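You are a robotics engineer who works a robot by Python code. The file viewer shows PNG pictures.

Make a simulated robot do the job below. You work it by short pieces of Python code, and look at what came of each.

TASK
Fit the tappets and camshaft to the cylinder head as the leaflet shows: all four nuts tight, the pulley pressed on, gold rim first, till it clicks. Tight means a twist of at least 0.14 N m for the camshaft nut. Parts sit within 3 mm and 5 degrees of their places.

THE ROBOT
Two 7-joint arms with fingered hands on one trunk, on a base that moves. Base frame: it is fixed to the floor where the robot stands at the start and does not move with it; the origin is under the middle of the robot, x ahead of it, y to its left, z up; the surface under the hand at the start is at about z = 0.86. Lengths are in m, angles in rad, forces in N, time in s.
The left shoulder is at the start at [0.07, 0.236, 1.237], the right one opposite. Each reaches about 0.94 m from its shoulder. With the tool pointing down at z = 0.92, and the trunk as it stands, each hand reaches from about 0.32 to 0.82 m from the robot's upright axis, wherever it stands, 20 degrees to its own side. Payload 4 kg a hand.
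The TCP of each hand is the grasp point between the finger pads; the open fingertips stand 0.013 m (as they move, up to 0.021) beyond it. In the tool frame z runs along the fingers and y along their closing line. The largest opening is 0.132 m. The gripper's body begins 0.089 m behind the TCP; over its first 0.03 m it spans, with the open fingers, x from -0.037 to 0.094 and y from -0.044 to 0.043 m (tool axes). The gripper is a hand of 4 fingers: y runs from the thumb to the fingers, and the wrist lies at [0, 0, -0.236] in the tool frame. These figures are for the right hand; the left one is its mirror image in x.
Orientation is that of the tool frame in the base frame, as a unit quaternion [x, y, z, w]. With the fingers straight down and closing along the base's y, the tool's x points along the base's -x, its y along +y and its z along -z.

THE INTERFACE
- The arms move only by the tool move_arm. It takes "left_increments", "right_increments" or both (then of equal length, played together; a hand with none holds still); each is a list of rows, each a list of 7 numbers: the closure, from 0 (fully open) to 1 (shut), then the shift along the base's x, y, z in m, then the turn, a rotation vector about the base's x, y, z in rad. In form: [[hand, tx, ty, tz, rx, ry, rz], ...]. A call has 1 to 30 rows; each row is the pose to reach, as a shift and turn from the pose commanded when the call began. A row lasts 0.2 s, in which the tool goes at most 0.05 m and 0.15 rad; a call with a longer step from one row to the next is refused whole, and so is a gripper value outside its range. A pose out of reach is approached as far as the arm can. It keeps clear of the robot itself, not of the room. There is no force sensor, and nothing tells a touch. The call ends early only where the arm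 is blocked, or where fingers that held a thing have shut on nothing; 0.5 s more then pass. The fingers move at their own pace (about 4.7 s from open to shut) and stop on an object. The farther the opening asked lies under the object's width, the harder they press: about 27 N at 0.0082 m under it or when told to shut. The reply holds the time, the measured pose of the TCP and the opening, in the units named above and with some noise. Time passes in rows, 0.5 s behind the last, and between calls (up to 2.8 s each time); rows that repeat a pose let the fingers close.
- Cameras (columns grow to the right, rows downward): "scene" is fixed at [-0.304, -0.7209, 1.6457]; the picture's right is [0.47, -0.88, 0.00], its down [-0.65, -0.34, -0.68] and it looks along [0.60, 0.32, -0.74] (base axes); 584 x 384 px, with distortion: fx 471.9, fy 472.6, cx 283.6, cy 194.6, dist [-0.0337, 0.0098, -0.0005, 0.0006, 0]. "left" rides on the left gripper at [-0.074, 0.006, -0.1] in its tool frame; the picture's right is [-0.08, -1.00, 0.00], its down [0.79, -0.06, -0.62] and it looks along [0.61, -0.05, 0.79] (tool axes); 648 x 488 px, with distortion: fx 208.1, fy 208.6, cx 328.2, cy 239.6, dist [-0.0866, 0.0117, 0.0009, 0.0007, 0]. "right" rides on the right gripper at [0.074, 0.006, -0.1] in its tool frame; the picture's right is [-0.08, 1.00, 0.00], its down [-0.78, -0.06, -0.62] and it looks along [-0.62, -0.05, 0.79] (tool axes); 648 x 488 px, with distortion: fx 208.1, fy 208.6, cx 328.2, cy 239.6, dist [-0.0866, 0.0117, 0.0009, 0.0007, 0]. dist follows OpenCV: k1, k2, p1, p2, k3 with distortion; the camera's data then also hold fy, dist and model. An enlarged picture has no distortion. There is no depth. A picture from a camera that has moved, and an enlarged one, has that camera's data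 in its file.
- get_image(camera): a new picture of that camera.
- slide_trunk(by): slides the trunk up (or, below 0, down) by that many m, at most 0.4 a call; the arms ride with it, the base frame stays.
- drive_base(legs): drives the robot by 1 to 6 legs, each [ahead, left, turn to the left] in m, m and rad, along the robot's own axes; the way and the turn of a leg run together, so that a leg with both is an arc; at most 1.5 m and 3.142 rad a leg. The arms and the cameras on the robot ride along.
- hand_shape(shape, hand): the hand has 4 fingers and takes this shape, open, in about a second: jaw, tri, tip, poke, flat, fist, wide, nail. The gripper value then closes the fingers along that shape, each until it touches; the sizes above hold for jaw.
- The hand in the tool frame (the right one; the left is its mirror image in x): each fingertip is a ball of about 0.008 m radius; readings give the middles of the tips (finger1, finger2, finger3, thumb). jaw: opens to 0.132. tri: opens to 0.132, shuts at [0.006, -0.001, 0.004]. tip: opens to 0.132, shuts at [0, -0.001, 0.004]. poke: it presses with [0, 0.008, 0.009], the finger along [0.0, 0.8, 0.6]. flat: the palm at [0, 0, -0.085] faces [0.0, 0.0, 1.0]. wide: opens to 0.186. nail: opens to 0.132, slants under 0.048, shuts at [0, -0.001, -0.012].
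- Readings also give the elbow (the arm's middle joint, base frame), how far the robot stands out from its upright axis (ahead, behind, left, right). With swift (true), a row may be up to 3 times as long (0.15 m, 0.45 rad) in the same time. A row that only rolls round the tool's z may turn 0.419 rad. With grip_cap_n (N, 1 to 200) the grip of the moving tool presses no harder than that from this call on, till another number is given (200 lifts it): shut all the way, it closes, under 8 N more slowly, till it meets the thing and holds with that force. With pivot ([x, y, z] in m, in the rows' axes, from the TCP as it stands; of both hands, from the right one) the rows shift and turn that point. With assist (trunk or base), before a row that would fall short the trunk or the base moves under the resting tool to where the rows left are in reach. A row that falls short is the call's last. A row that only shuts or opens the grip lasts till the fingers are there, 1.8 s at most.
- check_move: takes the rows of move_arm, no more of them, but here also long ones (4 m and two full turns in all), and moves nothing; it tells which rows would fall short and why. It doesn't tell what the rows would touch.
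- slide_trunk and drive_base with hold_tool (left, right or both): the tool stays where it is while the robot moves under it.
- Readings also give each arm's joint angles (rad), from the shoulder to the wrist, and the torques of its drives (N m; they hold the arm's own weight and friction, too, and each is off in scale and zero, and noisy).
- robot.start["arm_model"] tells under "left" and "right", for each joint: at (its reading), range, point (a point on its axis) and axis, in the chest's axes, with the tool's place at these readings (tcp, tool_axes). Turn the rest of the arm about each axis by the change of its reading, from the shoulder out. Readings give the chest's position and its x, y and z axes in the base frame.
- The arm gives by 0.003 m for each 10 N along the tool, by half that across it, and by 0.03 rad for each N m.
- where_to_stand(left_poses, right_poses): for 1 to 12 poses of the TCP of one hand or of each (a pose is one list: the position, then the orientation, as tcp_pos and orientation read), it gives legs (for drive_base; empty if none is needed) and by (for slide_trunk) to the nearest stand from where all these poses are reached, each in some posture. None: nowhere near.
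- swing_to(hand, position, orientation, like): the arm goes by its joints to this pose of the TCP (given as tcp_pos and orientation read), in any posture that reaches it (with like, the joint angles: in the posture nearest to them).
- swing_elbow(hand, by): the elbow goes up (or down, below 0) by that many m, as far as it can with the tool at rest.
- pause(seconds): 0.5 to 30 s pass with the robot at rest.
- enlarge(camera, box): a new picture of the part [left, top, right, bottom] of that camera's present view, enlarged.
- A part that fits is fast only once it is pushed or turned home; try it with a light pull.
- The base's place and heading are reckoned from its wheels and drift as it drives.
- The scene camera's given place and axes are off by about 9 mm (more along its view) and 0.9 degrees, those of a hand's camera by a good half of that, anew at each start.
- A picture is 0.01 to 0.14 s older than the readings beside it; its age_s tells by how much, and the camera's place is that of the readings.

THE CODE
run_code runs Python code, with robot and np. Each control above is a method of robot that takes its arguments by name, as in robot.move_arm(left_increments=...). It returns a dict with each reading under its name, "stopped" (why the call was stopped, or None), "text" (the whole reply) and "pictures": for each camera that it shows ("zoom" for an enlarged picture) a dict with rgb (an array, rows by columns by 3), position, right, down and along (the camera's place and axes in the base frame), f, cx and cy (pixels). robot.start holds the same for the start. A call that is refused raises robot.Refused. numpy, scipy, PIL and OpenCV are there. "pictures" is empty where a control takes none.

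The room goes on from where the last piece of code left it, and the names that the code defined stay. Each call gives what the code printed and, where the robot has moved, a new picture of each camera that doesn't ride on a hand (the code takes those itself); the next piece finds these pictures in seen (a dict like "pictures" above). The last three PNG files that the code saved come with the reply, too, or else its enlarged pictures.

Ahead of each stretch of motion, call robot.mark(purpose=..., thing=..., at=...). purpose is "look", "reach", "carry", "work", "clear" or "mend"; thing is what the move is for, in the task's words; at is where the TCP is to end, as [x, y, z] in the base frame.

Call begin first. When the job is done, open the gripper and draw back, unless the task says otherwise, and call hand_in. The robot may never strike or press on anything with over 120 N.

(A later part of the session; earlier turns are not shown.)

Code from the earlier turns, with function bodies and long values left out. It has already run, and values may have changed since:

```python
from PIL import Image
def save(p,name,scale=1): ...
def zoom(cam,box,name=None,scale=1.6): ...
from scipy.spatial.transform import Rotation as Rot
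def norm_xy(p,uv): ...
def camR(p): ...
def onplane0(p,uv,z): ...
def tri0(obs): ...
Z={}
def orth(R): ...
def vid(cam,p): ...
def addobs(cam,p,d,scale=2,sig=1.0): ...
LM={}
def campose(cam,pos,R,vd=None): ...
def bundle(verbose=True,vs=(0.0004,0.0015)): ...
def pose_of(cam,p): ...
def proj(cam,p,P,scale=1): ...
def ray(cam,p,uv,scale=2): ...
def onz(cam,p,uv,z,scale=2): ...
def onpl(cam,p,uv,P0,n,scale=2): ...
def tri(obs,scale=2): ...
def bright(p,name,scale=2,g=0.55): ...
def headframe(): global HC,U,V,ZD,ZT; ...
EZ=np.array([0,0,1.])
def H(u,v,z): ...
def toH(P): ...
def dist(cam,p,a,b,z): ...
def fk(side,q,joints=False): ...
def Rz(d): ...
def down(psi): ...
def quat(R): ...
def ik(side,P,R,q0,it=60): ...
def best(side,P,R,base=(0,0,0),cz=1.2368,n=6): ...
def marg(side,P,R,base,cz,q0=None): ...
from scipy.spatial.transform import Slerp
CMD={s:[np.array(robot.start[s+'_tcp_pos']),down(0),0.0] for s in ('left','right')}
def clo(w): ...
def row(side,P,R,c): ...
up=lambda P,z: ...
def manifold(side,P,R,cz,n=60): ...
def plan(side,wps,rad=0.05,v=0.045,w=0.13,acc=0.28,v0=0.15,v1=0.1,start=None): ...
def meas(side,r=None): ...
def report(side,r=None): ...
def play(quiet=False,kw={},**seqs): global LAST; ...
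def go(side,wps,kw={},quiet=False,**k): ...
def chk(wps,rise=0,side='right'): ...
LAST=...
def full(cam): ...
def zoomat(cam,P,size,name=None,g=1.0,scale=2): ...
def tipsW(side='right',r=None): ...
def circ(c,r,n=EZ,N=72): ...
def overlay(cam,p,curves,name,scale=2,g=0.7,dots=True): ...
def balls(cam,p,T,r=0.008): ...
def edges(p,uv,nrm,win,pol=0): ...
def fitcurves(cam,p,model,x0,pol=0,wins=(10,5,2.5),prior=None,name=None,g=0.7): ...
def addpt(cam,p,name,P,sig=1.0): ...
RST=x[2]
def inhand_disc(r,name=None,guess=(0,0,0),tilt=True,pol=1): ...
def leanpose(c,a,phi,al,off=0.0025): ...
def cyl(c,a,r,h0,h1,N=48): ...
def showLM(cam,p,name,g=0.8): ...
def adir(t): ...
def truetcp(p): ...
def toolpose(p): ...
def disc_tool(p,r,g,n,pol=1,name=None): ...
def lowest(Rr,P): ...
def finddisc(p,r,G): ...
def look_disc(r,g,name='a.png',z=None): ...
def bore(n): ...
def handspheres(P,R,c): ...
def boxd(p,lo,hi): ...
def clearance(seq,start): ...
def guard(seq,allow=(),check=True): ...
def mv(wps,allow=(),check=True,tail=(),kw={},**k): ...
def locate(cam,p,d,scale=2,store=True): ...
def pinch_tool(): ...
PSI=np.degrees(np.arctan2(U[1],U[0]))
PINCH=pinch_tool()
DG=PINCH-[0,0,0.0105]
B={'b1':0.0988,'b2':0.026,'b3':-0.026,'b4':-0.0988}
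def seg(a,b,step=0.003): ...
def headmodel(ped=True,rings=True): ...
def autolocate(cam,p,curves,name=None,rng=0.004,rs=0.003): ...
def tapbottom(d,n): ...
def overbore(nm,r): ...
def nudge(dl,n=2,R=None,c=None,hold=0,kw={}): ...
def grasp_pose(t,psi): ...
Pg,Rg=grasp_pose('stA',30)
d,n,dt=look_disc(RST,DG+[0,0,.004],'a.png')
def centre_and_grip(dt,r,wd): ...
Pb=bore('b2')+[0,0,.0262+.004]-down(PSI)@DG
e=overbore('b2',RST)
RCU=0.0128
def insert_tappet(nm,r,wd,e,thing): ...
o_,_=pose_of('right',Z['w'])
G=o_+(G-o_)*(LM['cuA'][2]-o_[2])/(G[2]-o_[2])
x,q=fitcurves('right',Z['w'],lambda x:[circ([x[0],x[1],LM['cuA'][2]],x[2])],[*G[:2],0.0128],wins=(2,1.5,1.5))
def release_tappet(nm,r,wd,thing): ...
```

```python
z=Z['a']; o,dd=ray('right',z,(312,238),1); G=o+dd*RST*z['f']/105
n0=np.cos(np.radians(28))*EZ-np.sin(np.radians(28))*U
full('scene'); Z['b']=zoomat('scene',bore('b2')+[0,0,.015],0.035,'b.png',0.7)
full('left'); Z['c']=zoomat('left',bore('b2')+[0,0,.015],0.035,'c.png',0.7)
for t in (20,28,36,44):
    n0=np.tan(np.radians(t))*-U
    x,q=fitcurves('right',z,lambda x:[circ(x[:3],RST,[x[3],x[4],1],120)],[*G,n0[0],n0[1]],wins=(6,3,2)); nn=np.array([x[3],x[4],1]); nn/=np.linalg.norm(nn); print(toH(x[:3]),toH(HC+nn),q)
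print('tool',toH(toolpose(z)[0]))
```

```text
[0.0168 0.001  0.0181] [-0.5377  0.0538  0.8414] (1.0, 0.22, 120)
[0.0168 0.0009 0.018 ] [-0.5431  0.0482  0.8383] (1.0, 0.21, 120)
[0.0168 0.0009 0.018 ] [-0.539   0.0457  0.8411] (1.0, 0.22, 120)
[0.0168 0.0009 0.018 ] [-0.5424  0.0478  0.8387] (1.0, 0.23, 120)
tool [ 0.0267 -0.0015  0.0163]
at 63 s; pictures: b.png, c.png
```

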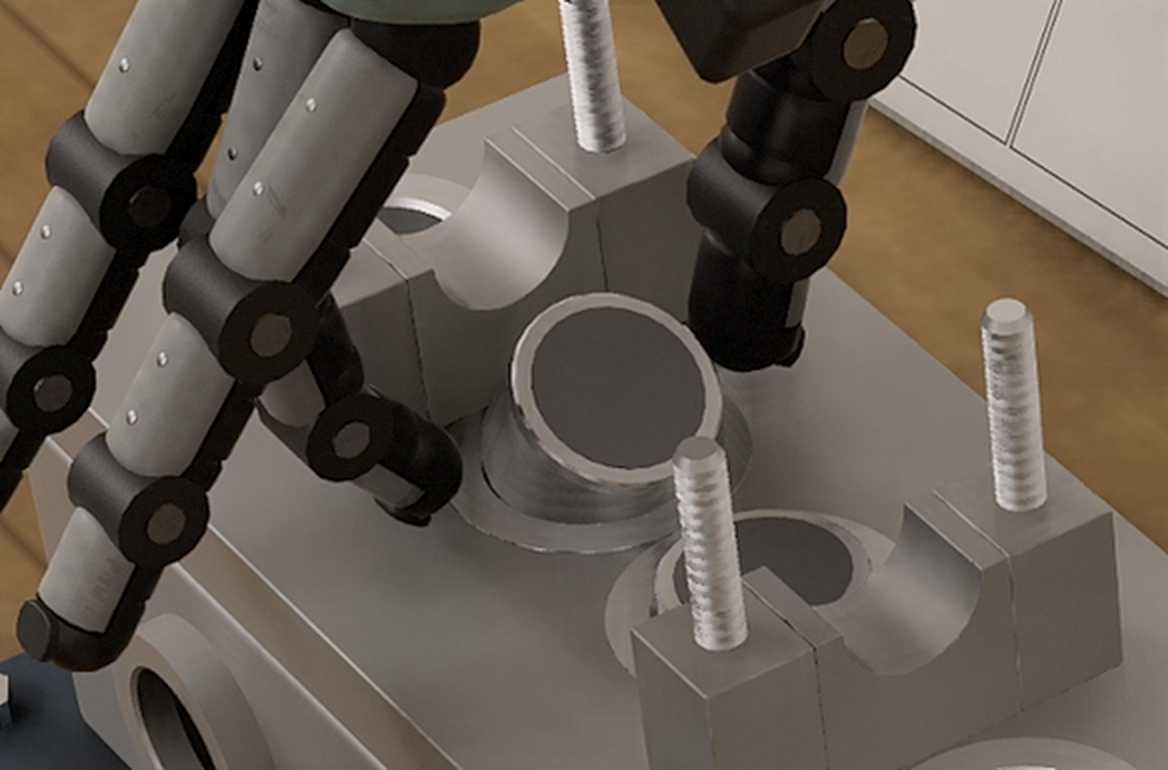

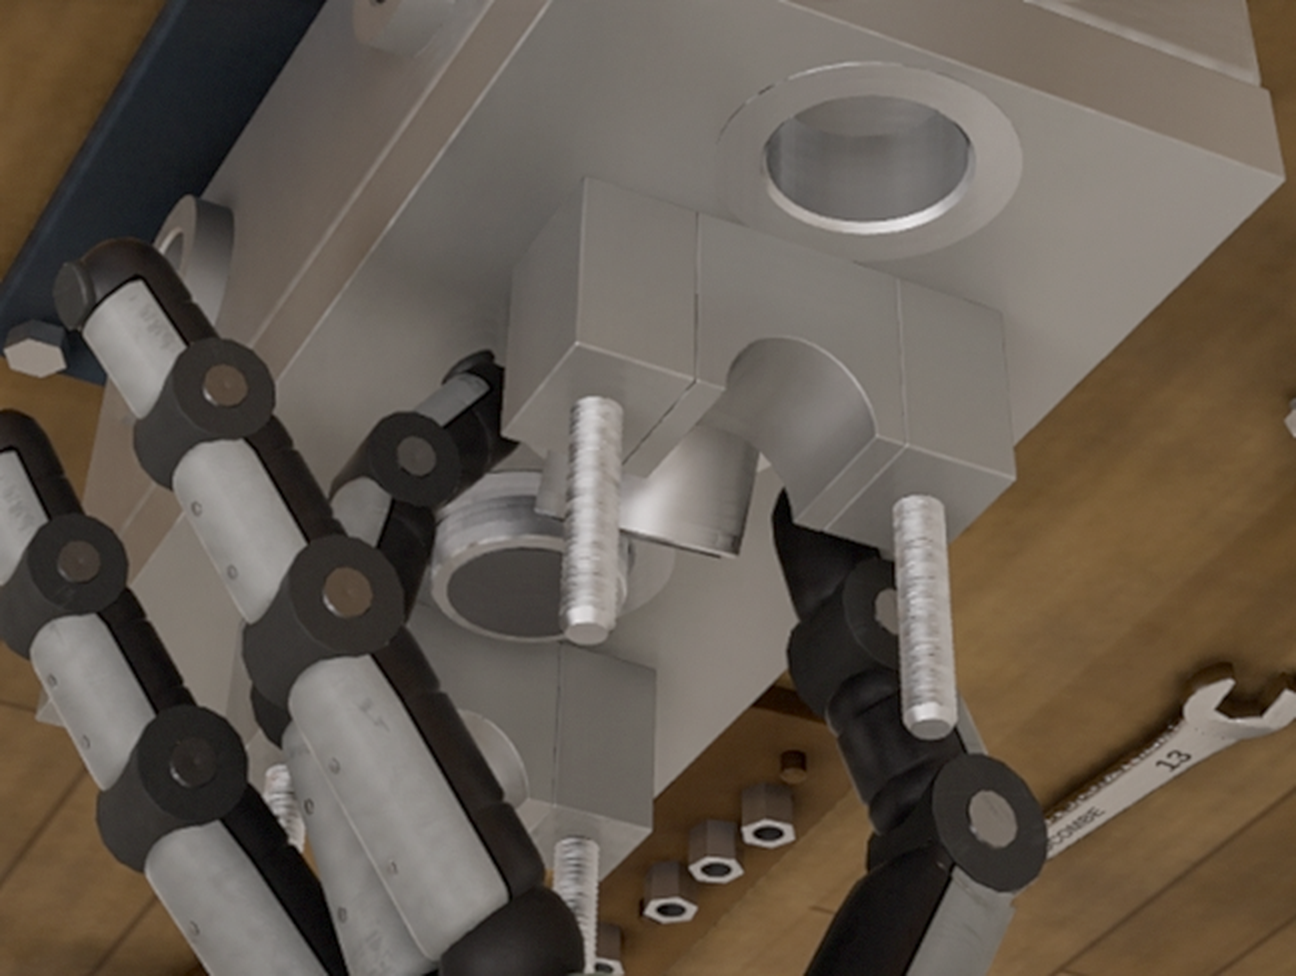

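```python
def headmodel(ped=True,rings=True):
    c=[seg(H(-.1255,s*.06,0),H(.1255,s*.06,0),.004) for s in(-1,1)]+[seg(H(s*.1255,-.06,0),H(s*.1255,.06,0)) for s in(-1,1)]
    if rings: c+=[circ(H(B[n],0,0),0.0262 if n in('b2','b3') else 0.0242,N=48) for n in B]
    if ped:
        for su,hw in((-.0625,.0105),(.0625,.0135)):
            for s in(-1,1):
                c+=[seg(H(su+e,s*.014,.0305),H(su+e,s*.038,.0305),.002) for e in(-hw,hw)]+[seg(H(su-hw,s*.038,.0305),H(su+hw,s*.038,.0305),.002)]
    return c
def rotV(deg): return Rot.from_rotvec(V*np.radians(deg)).as_matrix()
R1=rotV(19)@down(PSI); assert R1[:,2]@U>0
P1=H(0.0204,0.0006,0.0120)-R1@PINCH-(toolpose(Z['a'])[0]-CMD['right'][0])
robot.mark(purpose='mend',thing='cocked steel tappet',at=P1.tolist())
mv([(P1,R1,None)],w=0.09,v=0.004)
def look_tilted(r,G,n0,name='a.png'):
    full('right'); zz=zoom('right',[190,60,480,300]); autolocate('right',zz,headmodel()); z=zoomat('right',G,0.038); Z['a']=z
    G=finddisc(z,r,G); n0=np.array(n0)/n0[2]
    x,q=fitcurves('right',z,lambda x:[circ(x[:3],r,[x[3],x[4],1],120)],[*G,n0[0],n0[1]],wins=(6,3,2),name=name); nn=np.array([x[3],x[4],1]); nn/=np.linalg.norm(nn)
    P,R=toolpose(z); pp=P+R@PINCH; e=pp-x[:3]; print('disc',toH(x[:3]),toH(HC+nn),q,'pinch depth',-e@nn,'off axis',toH(HC+e-(e@nn)*nn),'pinch',toH(pp)); return x[:3],nn,e-(e@nn)*nn
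d,n,eo=look_tilted(RST,H(.0168,.0009,.018),nn)
```

```text
rows 7 clear {'table': 0.096, 'head': -0.001, 'ped': 0.015, 'stud': 0.024, 'leaflet': 0.124}
right t 65.2 stopped None P [ 0.4063 -0.1434  0.9776] err mm [-0.3 -1.  -0.3] rot err [-0.0004  0.0022 -0.0007] w 0.045
  tips [[0.0227, 0.1026, -0.0121], [-0.0004, 0.0315, 0.0064], [-0.0225, 0.1026, -0.012], [-0.0002, -0.033, 0.0043]] 
  q [1.445, 0.897, -2.023, 2.159, -0.785, -0.356, -0.087] tq [14.65, 1.71, 6.49, 2.33, 0.72, 0.01, 0.04] chest [0.0037, -0.0005, 1.4333]
right located [ 0.0001  0.0007 -0.0011  0.002  -0.002   0.002 ] n 289 inl 0.6
disc [0.017  0.001  0.0184] [-0.5534  0.0399  0.832 ] (1.0, 0.22, 120) pinch depth 0.00660309410470001 off axis [-0.001   0.0001 -0.0007] pinch [0.0196 0.0008 0.0122]
at 65 s; pictures: scene, a.png
```

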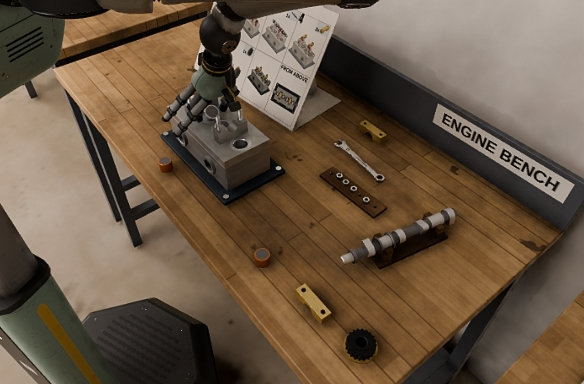

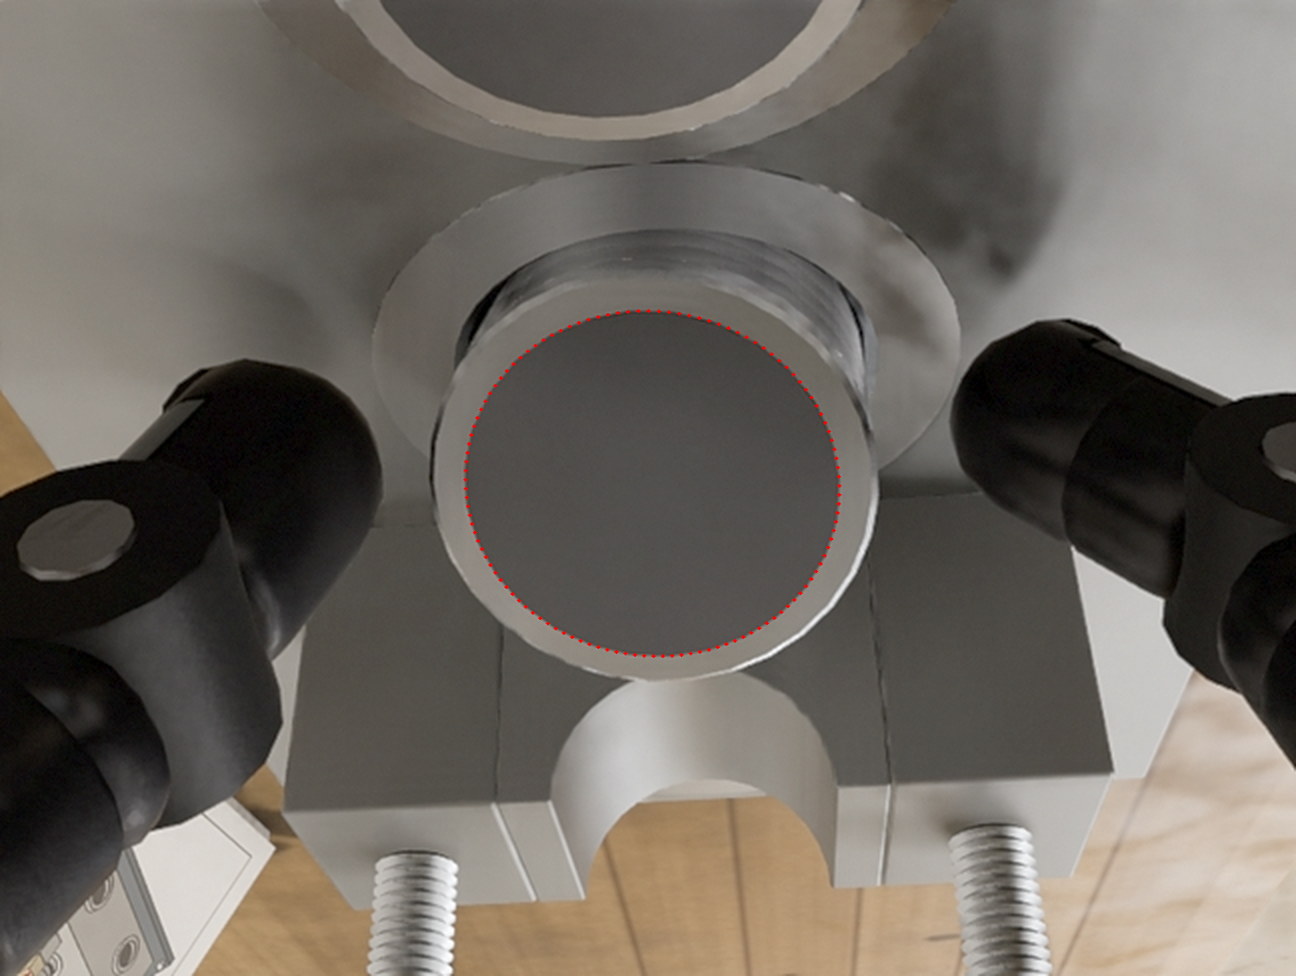

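```python
P,R,c=CMD['right']; P=P+0.0017*U-0.0004*EZ
play(right=[(P,R,c),(P,R,clo(0.029))])
d,n,eo=look_tilted(RST,d,n,'c.png')
assert np.linalg.norm(eo)<0.002 and LAST['right_grip_width']>0.0293
ax=np.cross(n,EZ); dR=Rot.from_rotvec(ax/np.linalg.norm(ax)*(np.arccos(n[2])-0.005)).as_matrix()
R2=dR@R; Pt,Rt=toolpose(Z['a']); bt=Rt.T@(d-0.0258*n-Pt)
P2=bore('b2')+[0,0,.003]-dR@Rt@bt-(Pt-P)
Rm=Slerp([0,1],Rot.from_matrix([R,R2]))(0.2).as_matrix()
mv([(P+0.004*n+[0,0,.001],Rm,None),(P2,R2,None)],w=0.08,v=0.004,allow=('head',))
d,n,eo=look_tilted(RST,bore('b2')+[0,0,.029],EZ,'a.png'); e=tapbottom(d,n)-bore('b2'); print(1000*toH(HC+e))
full('scene'); Z['b']=zoomat('scene',bore('b2')+[0,0,.03],0.05,'b.png',0.7)
```

```text
right t 66.5 stopped None P [ 0.4071 -0.1413  0.9759] err mm [-0.2 -0.4 -1.6] rot err [-0.0004  0.0022 -0.0007] w 0.0313
  tips [[0.0233, 0.095, -0.007], [-0.0005, 0.0218, 0.005], [-0.0236, 0.0953, -0.0063], [-0.0005, -0.025, 0.0031]] 
  q [1.459, 0.887, -2.042, 2.157, -0.773, -0.356, -0.08] tq [14.41, 0.82, 6.56, 2.37, 0.78, 0.08, 0.04] chest [0.0039, -0.0003, 1.4329]
right located [ 0.0008  0.0002  0.0005  0.0013 -0.0013  0.0039] n 285 inl 0.59
disc [0.0163 0.0007 0.0188] [-0.5733  0.0252  0.819 ] (1.0, 0.23, 120) pinch depth 0.009129463348742217 off axis [-0. -0. -0.] pinch [0.0215 0.0005 0.0113]
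rows 11 clear {'table': 0.096, 'head': -0.001, 'ped': 0.011, 'stud': 0.014, 'leaflet': 0.128}
right t 69.8 stopped None P [ 0.4085 -0.1346  0.9843] err mm [-1.  -0.4 -1.9] rot err [ 0.004  -0.0004 -0.0038] w 0.0311
  tips [[0.0233, 0.0775, 0.0039], [0.0, 0.0228, 0.0051], [-0.0225, 0.078, 0.0027], [-0.0005, -0.025, 0.0031]] 
  q [1.641, 0.236, -2.157, 1.859, -1.26, -0.002, 0.424] tq [19.27, 0.88, 5.87, 0.39, -0.41, 0.13, -0.02] chest [0.0049, 0.0007, 1.4358]
right located [ 0.0001  0.0016  0.001   0.0018 -0.0024  0.0011] n 237 inl 0.74
disc [ 0.0245 -0.0001  0.028 ] [-0.0098 -0.01    0.9999] (1.0, 0.24, 120) pinch depth 0.008907637255487424 off axis [0.0001 0.0003 0.    ] pinch [0.0247 0.0003 0.0191]
[-1.6858  0.1773  1.7713]
at 70 s; pictures: scene, c.png, a.png, b.png
```

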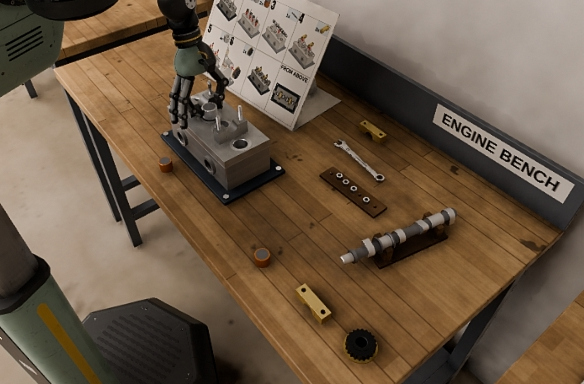

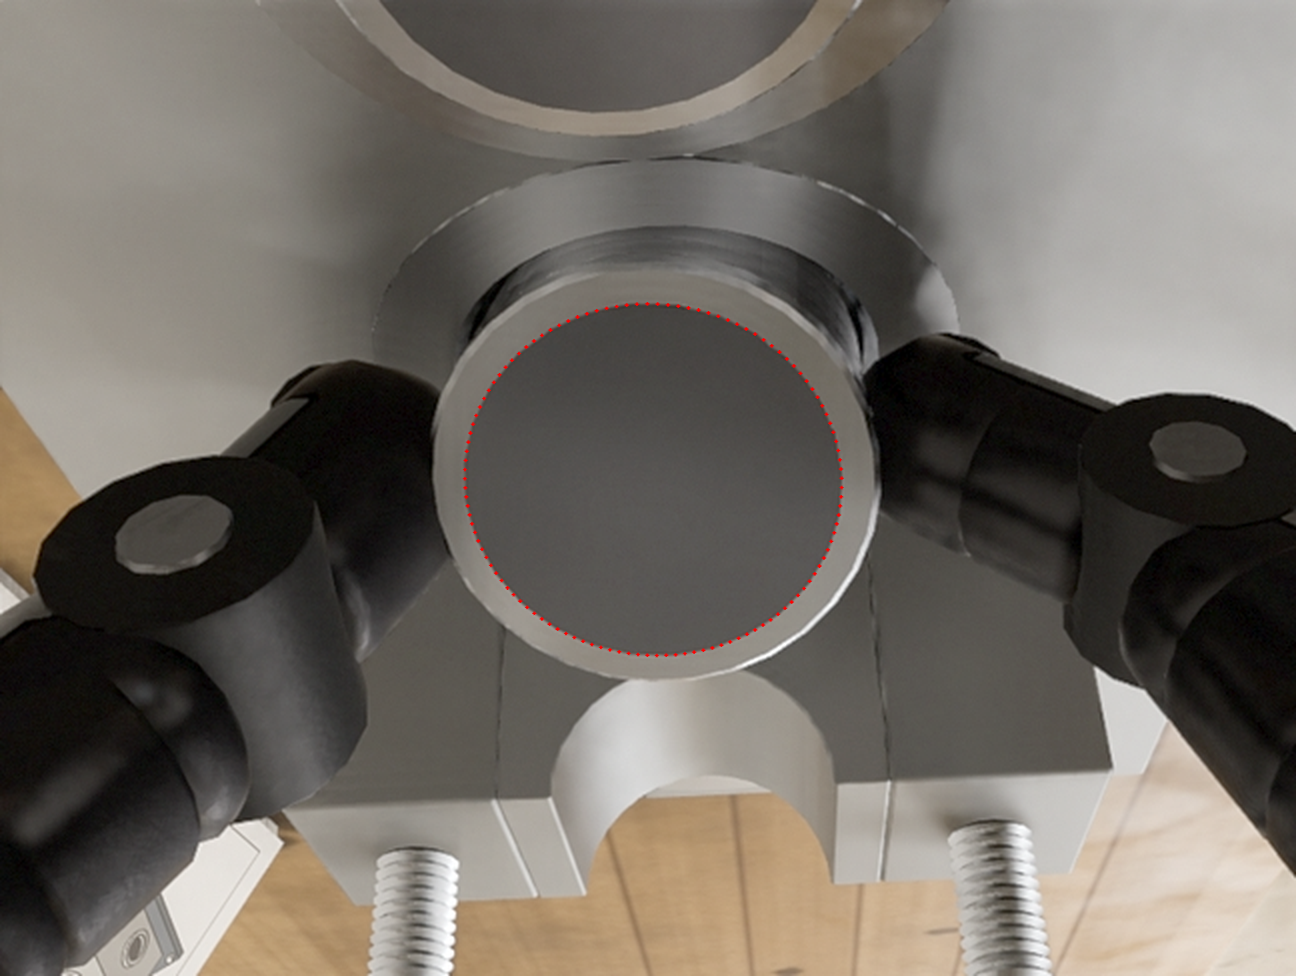

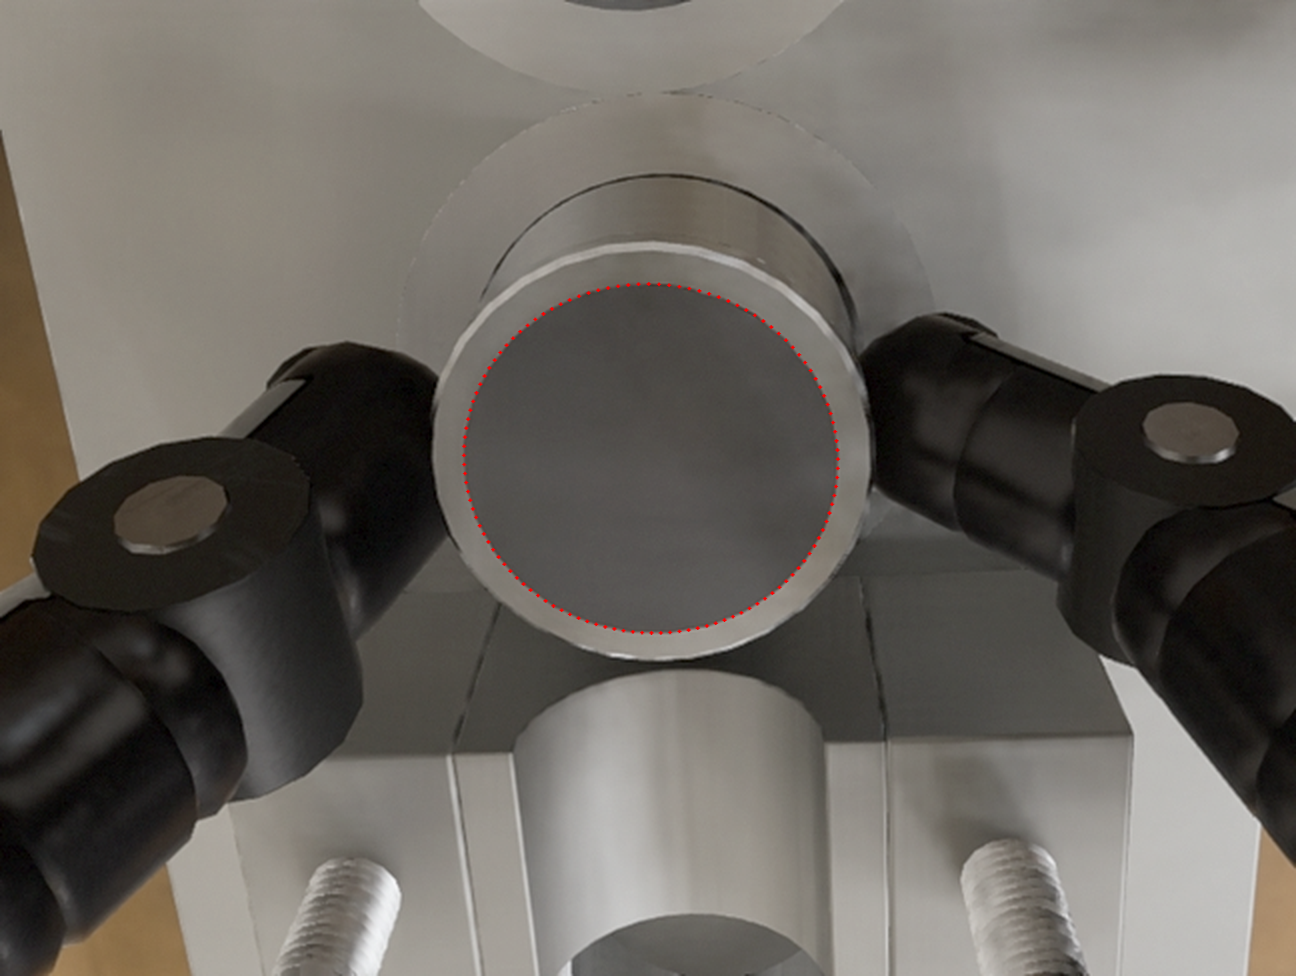

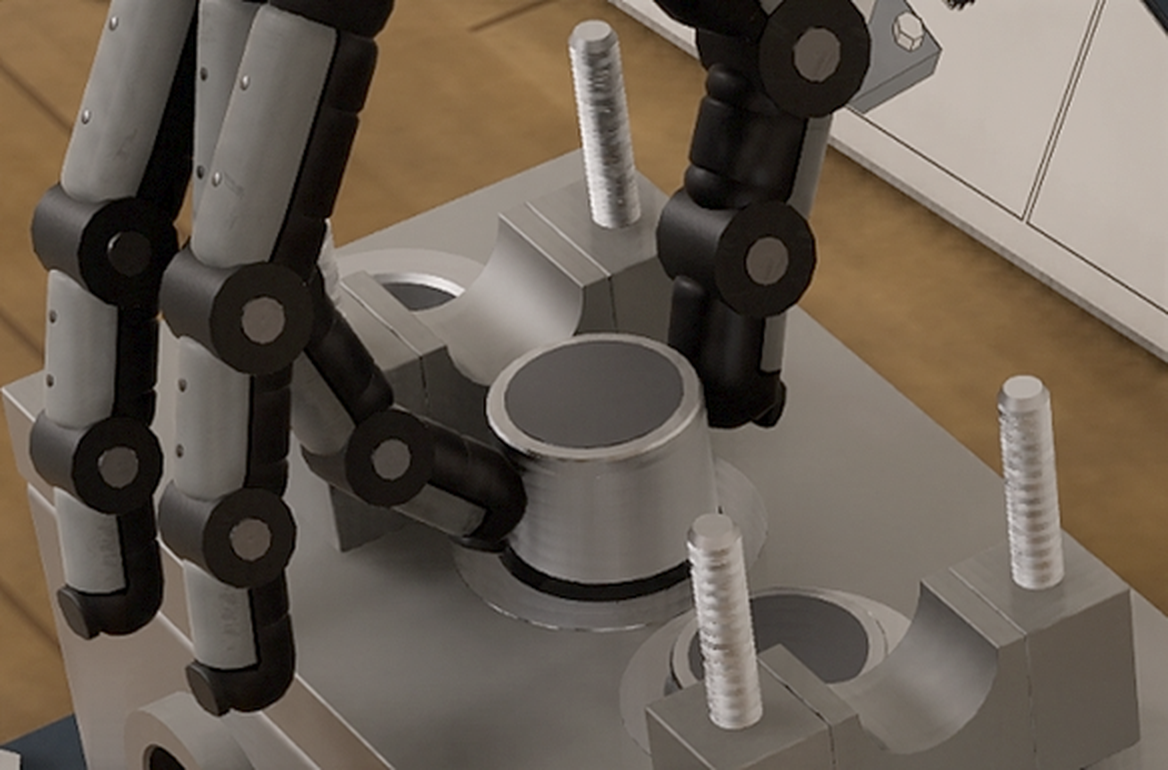

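```python
P,R,c=CMD['right']; P=P+0.0012*U-0.0001*V
play(right=[(P-[0,0,z_],R,c) for z_ in (.0005,.003,.006,.0085,.0098)])
d,n,eo=look_tilted(RST,bore('b2')+[0,0,.019],EZ,'a.png'); e=tapbottom(d,n)-bore('b2'); print(1000*toH(HC+e))
```

```text
right t 71.1 stopped None P [ 0.4078 -0.133   0.9779] err mm [-2.1  0.1  1.5] rot err [ 0.004  -0.0004 -0.0038] w 0.0315
  tips [[0.0233, 0.0775, 0.0039], [0.0001, 0.0223, 0.0052], [-0.0225, 0.078, 0.0027], [-0.0005, -0.025, 0.0031]] 
  q [1.627, 0.229, -2.164, 1.841, -1.253, -0.01, 0.417] tq [16.34, 0.24, 4.16, 0.16, -0.46, 0.44, -0.02] chest [0.0047, 0.0011, 1.4358]
right located [ 0.0004  0.0015 -0.0005  0.0015 -0.0014  0.0008] n 224 inl 0.7
disc [0.0272 0.0003 0.022 ] [0.0669 0.0144 0.9977] (1.0, 0.25, 120) pinch depth 0.009904524809100609 off axis [-0.0003 -0.0001  0.    ] pinch [0.0263 0.0001 0.0122]
[-0.9984 -0.0649 -4.0598]
at 71 s; pictures: scene, a.png
```

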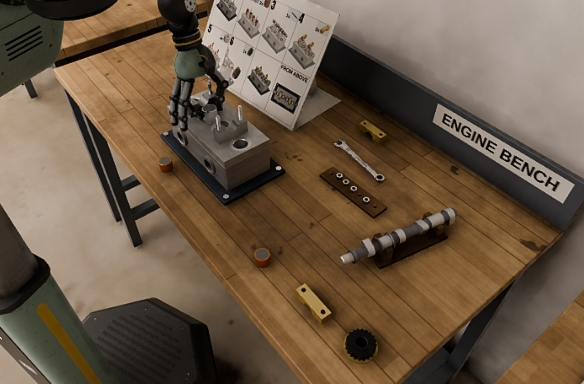

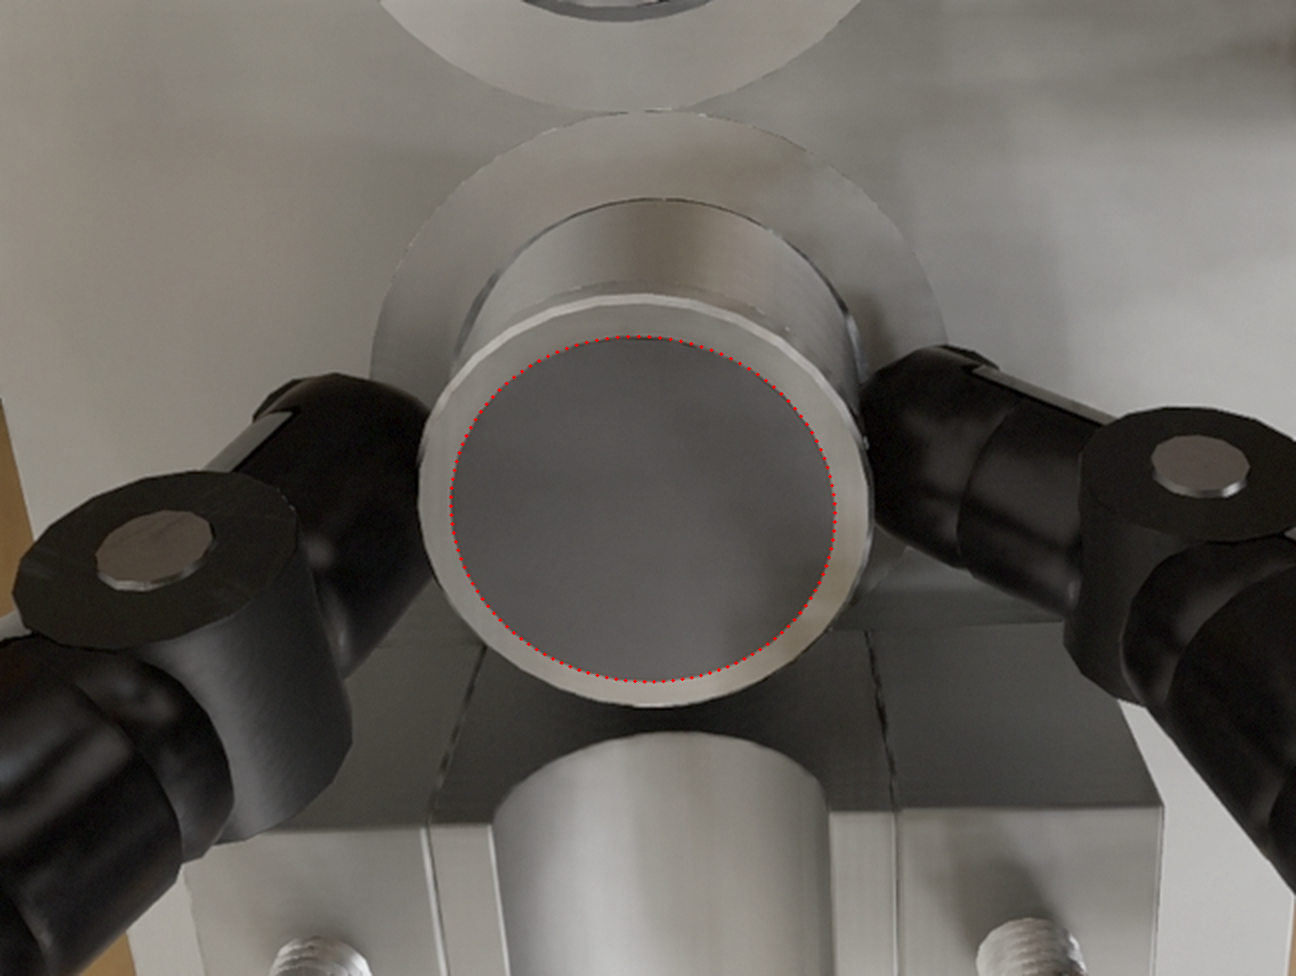

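```python
z=Z['stBclose']; x0,q=fitcurves('right',z,lambda x:[circ(x,RST,EZ,120)],finddisc(z,RST,LM['stB']),wins=(6,3,2)); print(x0,q,'table',ZT)
print('outer r',dist('right',z,(457,493),(836,488),x0[2]-.0015)/2)
for uv in ((645,216),(650,325),(650,335)):
    o,dd=ray('right',z,uv)
    for r_ in (.0168,.0178):
        t=np.linspace(.08,.18,2001); Pp=o+t[:,None]*dd; i=np.argmax(np.linalg.norm(Pp[:,:2]-x0[:2],axis=1)<r_); print(uv,r_,Pp[i,2]-x0[2])
full('scene'); Z['b']=zoomat('scene',bore('b2')+[0,0,.005],0.02)
a=overlay('scene',Z['b'],[],None,scale=4,g=.7); u=proj('scene',Z['b'],bore('b2'),4)[0].astype(int); Image.fromarray(a[u[1]-400:u[1]+260,u[0]-450:u[0]+450]).save('a.png')
full('right'); Z['c']=zoomat('right',bore('b2')-0.008*U,0.012,'b.png',0.7)
```

```text
[ 0.3274 -0.4628  0.8869] (1.0, 0.24, 120) table 0.8616679089910891
outer r 0.01786497513377998
(645, 216) 0.0168 -0.027520100045551277
(645, 216) 0.0178 -0.025066004575026057
(650, 325) 0.0168 -0.0029142569602828017
(650, 325) 0.0178 -0.0008509713519945228
(650, 335) 0.0168 -0.0009637094911637556
(650, 335) 0.0178 0.0010481261903464434
at 71 s; pictures: a.png, b.png
```

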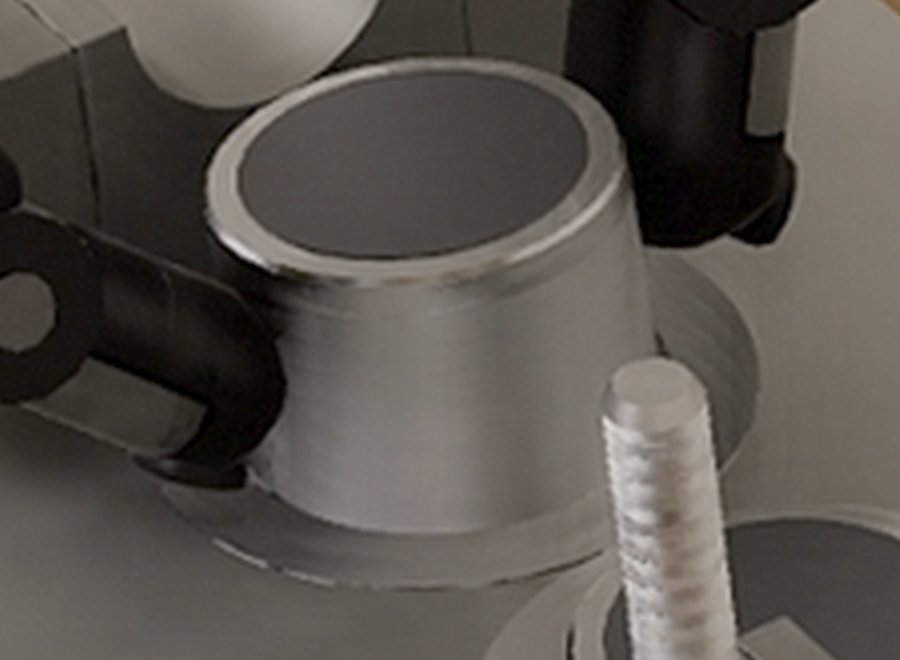

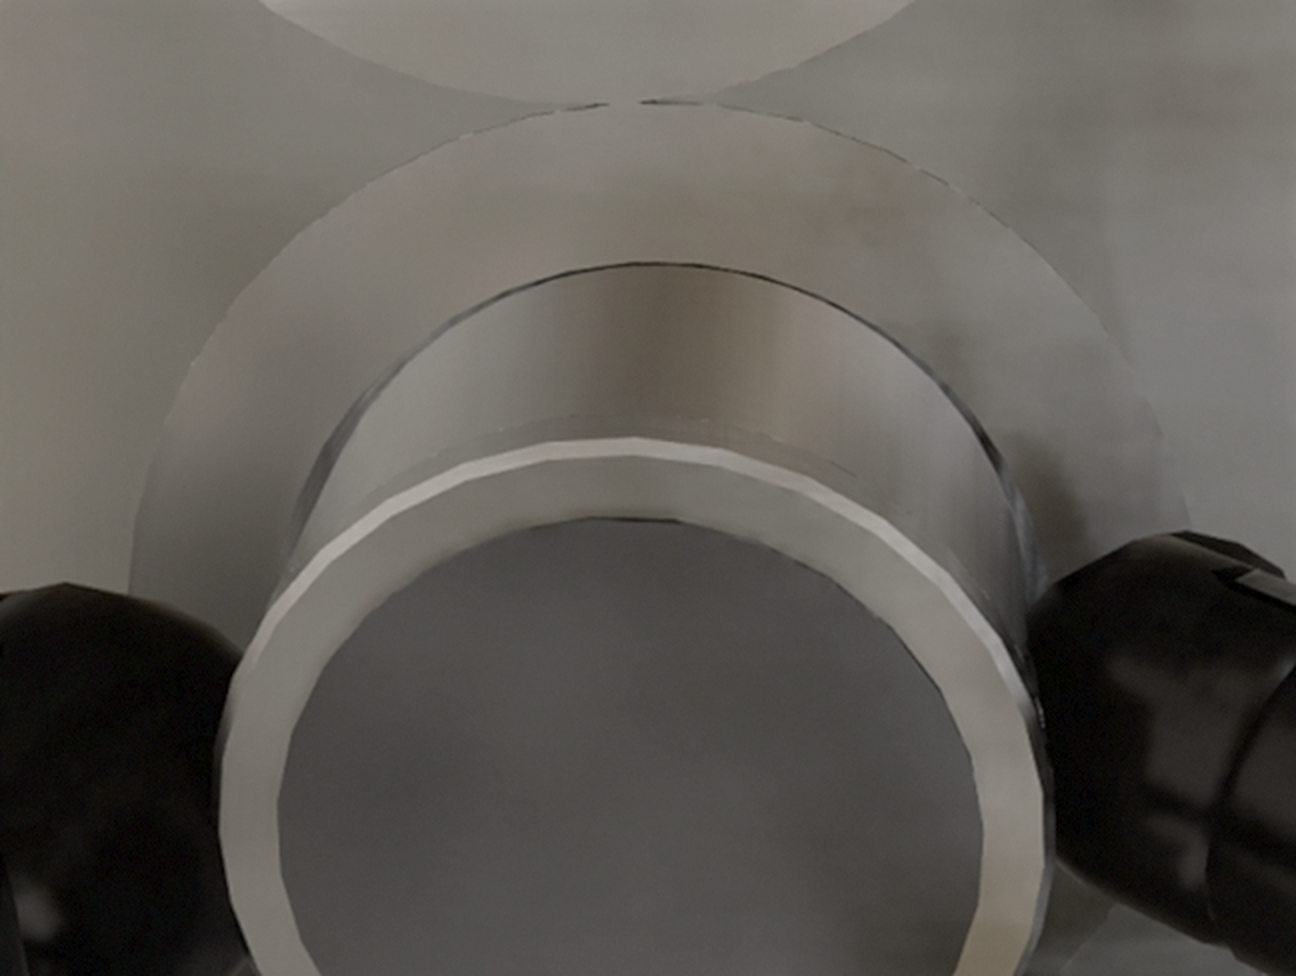

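```python
def about(P,R,c,dR): return c+dR@(P-c),dR@R
def twistrows(P0,R0,P1,R1,degs,c,pivot=None):
    pv=PINCH if pivot is None else pivot; sl=Slerp([0,1],Rot.from_matrix([R0,R1])); out=[]
    for i,a in enumerate(degs):
        t=min(1,(i+1)/max(1,len(degs)-2)); P=P0+(P1-P0)*t; R=sl(t).as_matrix(); out.append((*about(P,R,P+R@pv,Rz(a)),c))
    return out
P,R,c=CMD['right']; ax=np.cross(n,EZ)
P1,R1=about(P,R,P+R@PINCH,Rot.from_rotvec(ax).as_matrix())
s=[(P1+[0,0,.0015],R1,c)]+twistrows(P1+[0,0,.0015],R1,P1+[0,0,.0003],R1,[5,0,-5,0,5,0],c)
guard(s,allow=('head',),check=False); play(right=s)
def tapbottom(d,n):
    nn=n+0.012*U; nn/=np.linalg.norm(nn); return d-0.0252*nn-0.0002*U
d,n,eo=look_tilted(RST,bore('b2')+[0,0,.02],EZ,'a.png'); e=tapbottom(d,n)-bore('b2'); print(1000*toH(HC+e))
```

```text
rows 7 clear {'table': 0.094, 'head': -0.003, 'ped': 0.006, 'stud': 0.012, 'leaflet': 0.131}
right t 73.0 stopped None P [ 0.4098 -0.1325  0.9762] err mm [ 0.1  0.8 -0.6] rot err [ 0.0035  0.0037 -0.0012] w 0.0302
  tips [[0.023, 0.0844, 0.0001], [0.0005, 0.0229, 0.0055], [-0.0231, 0.0848, 0.0004], [-0.0002, -0.0253, 0.0039]] 
  q [1.621, 0.286, -2.152, 1.895, -1.22, -0.08, 0.419] tq [18.53, -0.08, 6.13, 0.27, -0.41, -0.02, 0.03] chest [0.005, 0.0002, 1.4358]
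right located [-0.0007 -0.0004 -0.0013  0.0012 -0.0011  0.0021] n 226 inl 0.68
disc [0.0265 0.0001 0.0195] [-0.0198 -0.0125  0.9997] (1.0, 0.22, 120) pinch depth 0.008730730983746215 off axis [0.0001 0.0004 0.    ] pinch [0.0267 0.0006 0.0108]
[ 0.4657  0.438  -5.7084]
at 73 s; pictures: scene, a.png
```

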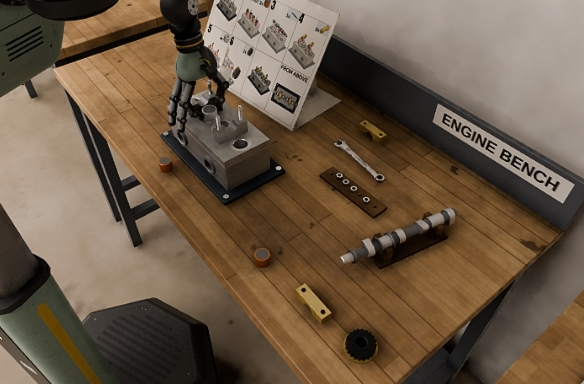

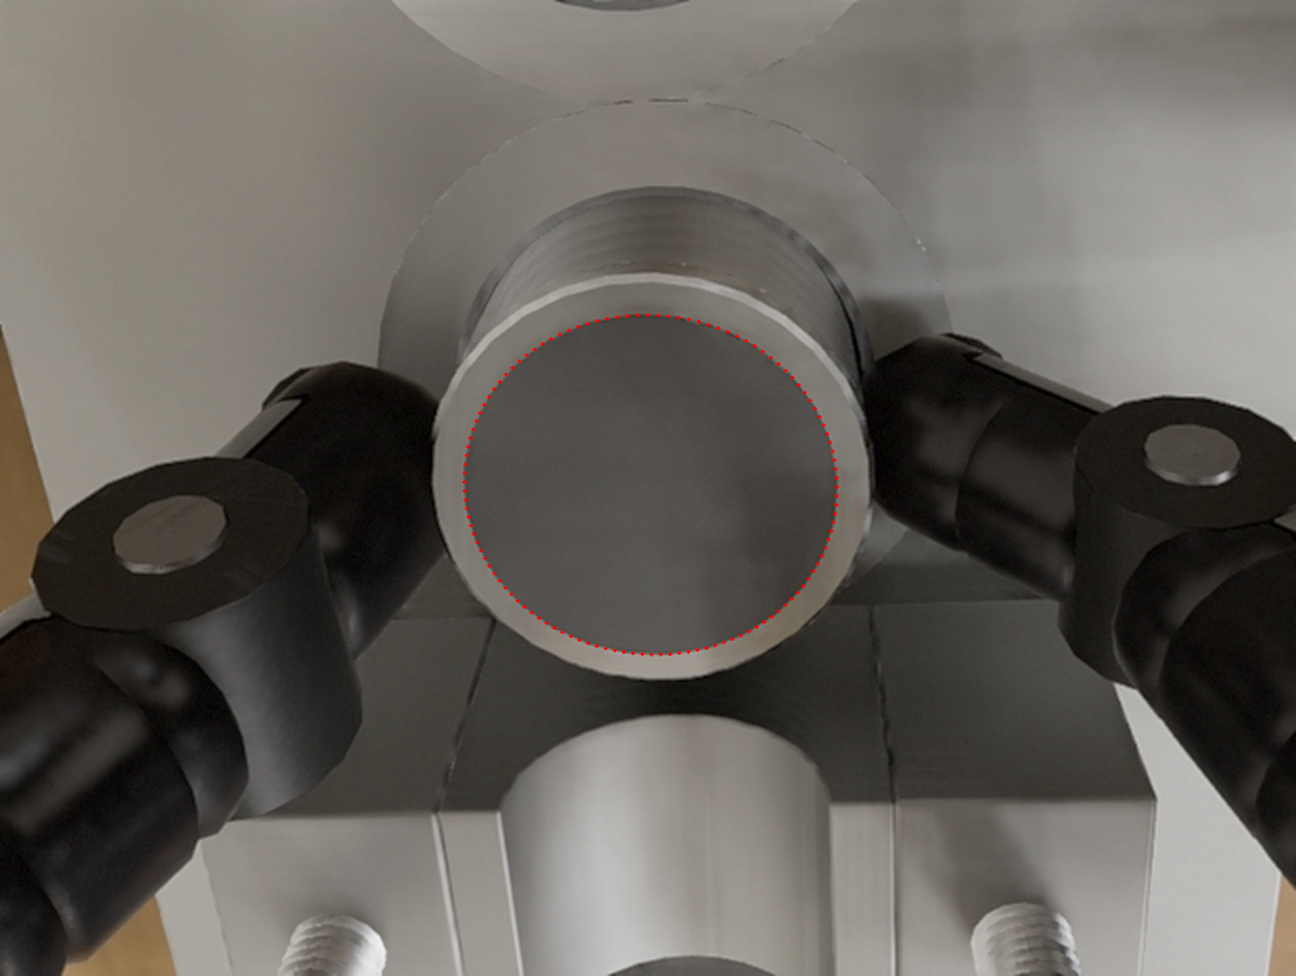

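```python
def release_tappet(nm,r,wd,thing,dl=(0,0,0)):
    P,R,c=CMD['right']; P=P+dl; robot.mark(purpose='clear',thing=thing,at=P.tolist())
    play(right=([(P,R,c)] if np.any(dl) else [])+[(P,R,clo(wd+0.011))])
    d,n,_=look_tilted(r,bore(nm)+[0,0,.006],EZ,'c.png'); assert toH(d)[2]<0.008 and n[2]>0.998
release_tappet('b2',RST,0.0355,'second steel tappet',-0.0003*U-0.0003*V-0.001*EZ)
DG=PINCH-[0,0,0.008]; RCU=0.01278
Pg,Rg=grasp_pose('cuA',15)
robot.mark(purpose='reach',thing='copper tappet',at=Pg.tolist())
mv([(H(.022,0,.04),down(PSI),None),(H(.026,-.115,.04),None,None),(up(Pg,.975),Rg,None),(Pg+[0,0,.004],None,None)],rad=[.015,.03,.015],v=0.035,allow=('head',))
d,n,dt=look_disc(RCU,DG+[0,0,.004],'a.png')
```

```text
right t 74.9 stopped None P [ 0.4098 -0.1329  0.9756] err mm [ 0.5  0.6 -0.2] rot err [ 0.0035  0.0037 -0.0012] w 0.0496
  tips [[0.0227, 0.1025, -0.0116], [-0.0001, 0.0332, 0.0045], [-0.0237, 0.1036, -0.0119], [0.0, -0.0333, 0.0031]] 
  q [1.62, 0.286, -2.152, 1.895, -1.218, -0.08, 0.417] tq [17.5, 0.4, 5.37, 0.58, -0.12, 0.25, -0.01] chest [0.0047, 0.0005, 1.4358]
right located [-0.0003  0.0009  0.0005  0.0006 -0.0007  0.0008] n 225 inl 0.72
disc [0.0263 0.0004 0.006 ] [-0.016  -0.0022  0.9999] (1.0, 0.25, 120) pinch depth -0.003950666742899352 off axis [ 0.0003 -0.0005  0.    ] pinch [ 0.0265 -0.0001  0.01  ]
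rows 17 clear {'table': 0.013, 'head': -0.0, 'ped': 0.011, 'stud': 0.02, 'leaflet': 0.127}
right t 78.8 stopped None P [ 0.2974 -0.0731  0.8855] err mm [ 1.6 -1.3 -2.1] rot err [ 0.      0.     -0.0032] w 0.0469
  tips [[0.0227, 0.1025, -0.0116], [-0.0004, 0.031, 0.005], [-0.0237, 0.1036, -0.0119], [0.0, -0.0333, 0.0031]] 
  q [1.318, 0.274, -2.18, 2.016, -1.037, -0.506, 1.422] tq [14.75, -0.02, 5.03, 2.96, 0.24, 0.13, -0.03] chest [0.0044, 0.0006, 1.4354]
disc [ 0.2958 -0.074   0.8866] n [-0.0164  0.0019  0.9999] (0.88, 0.3, 120) tool [-0.0017 -0.0024  0.0003]
at 79 s; pictures: scene, c.png, a.png
```

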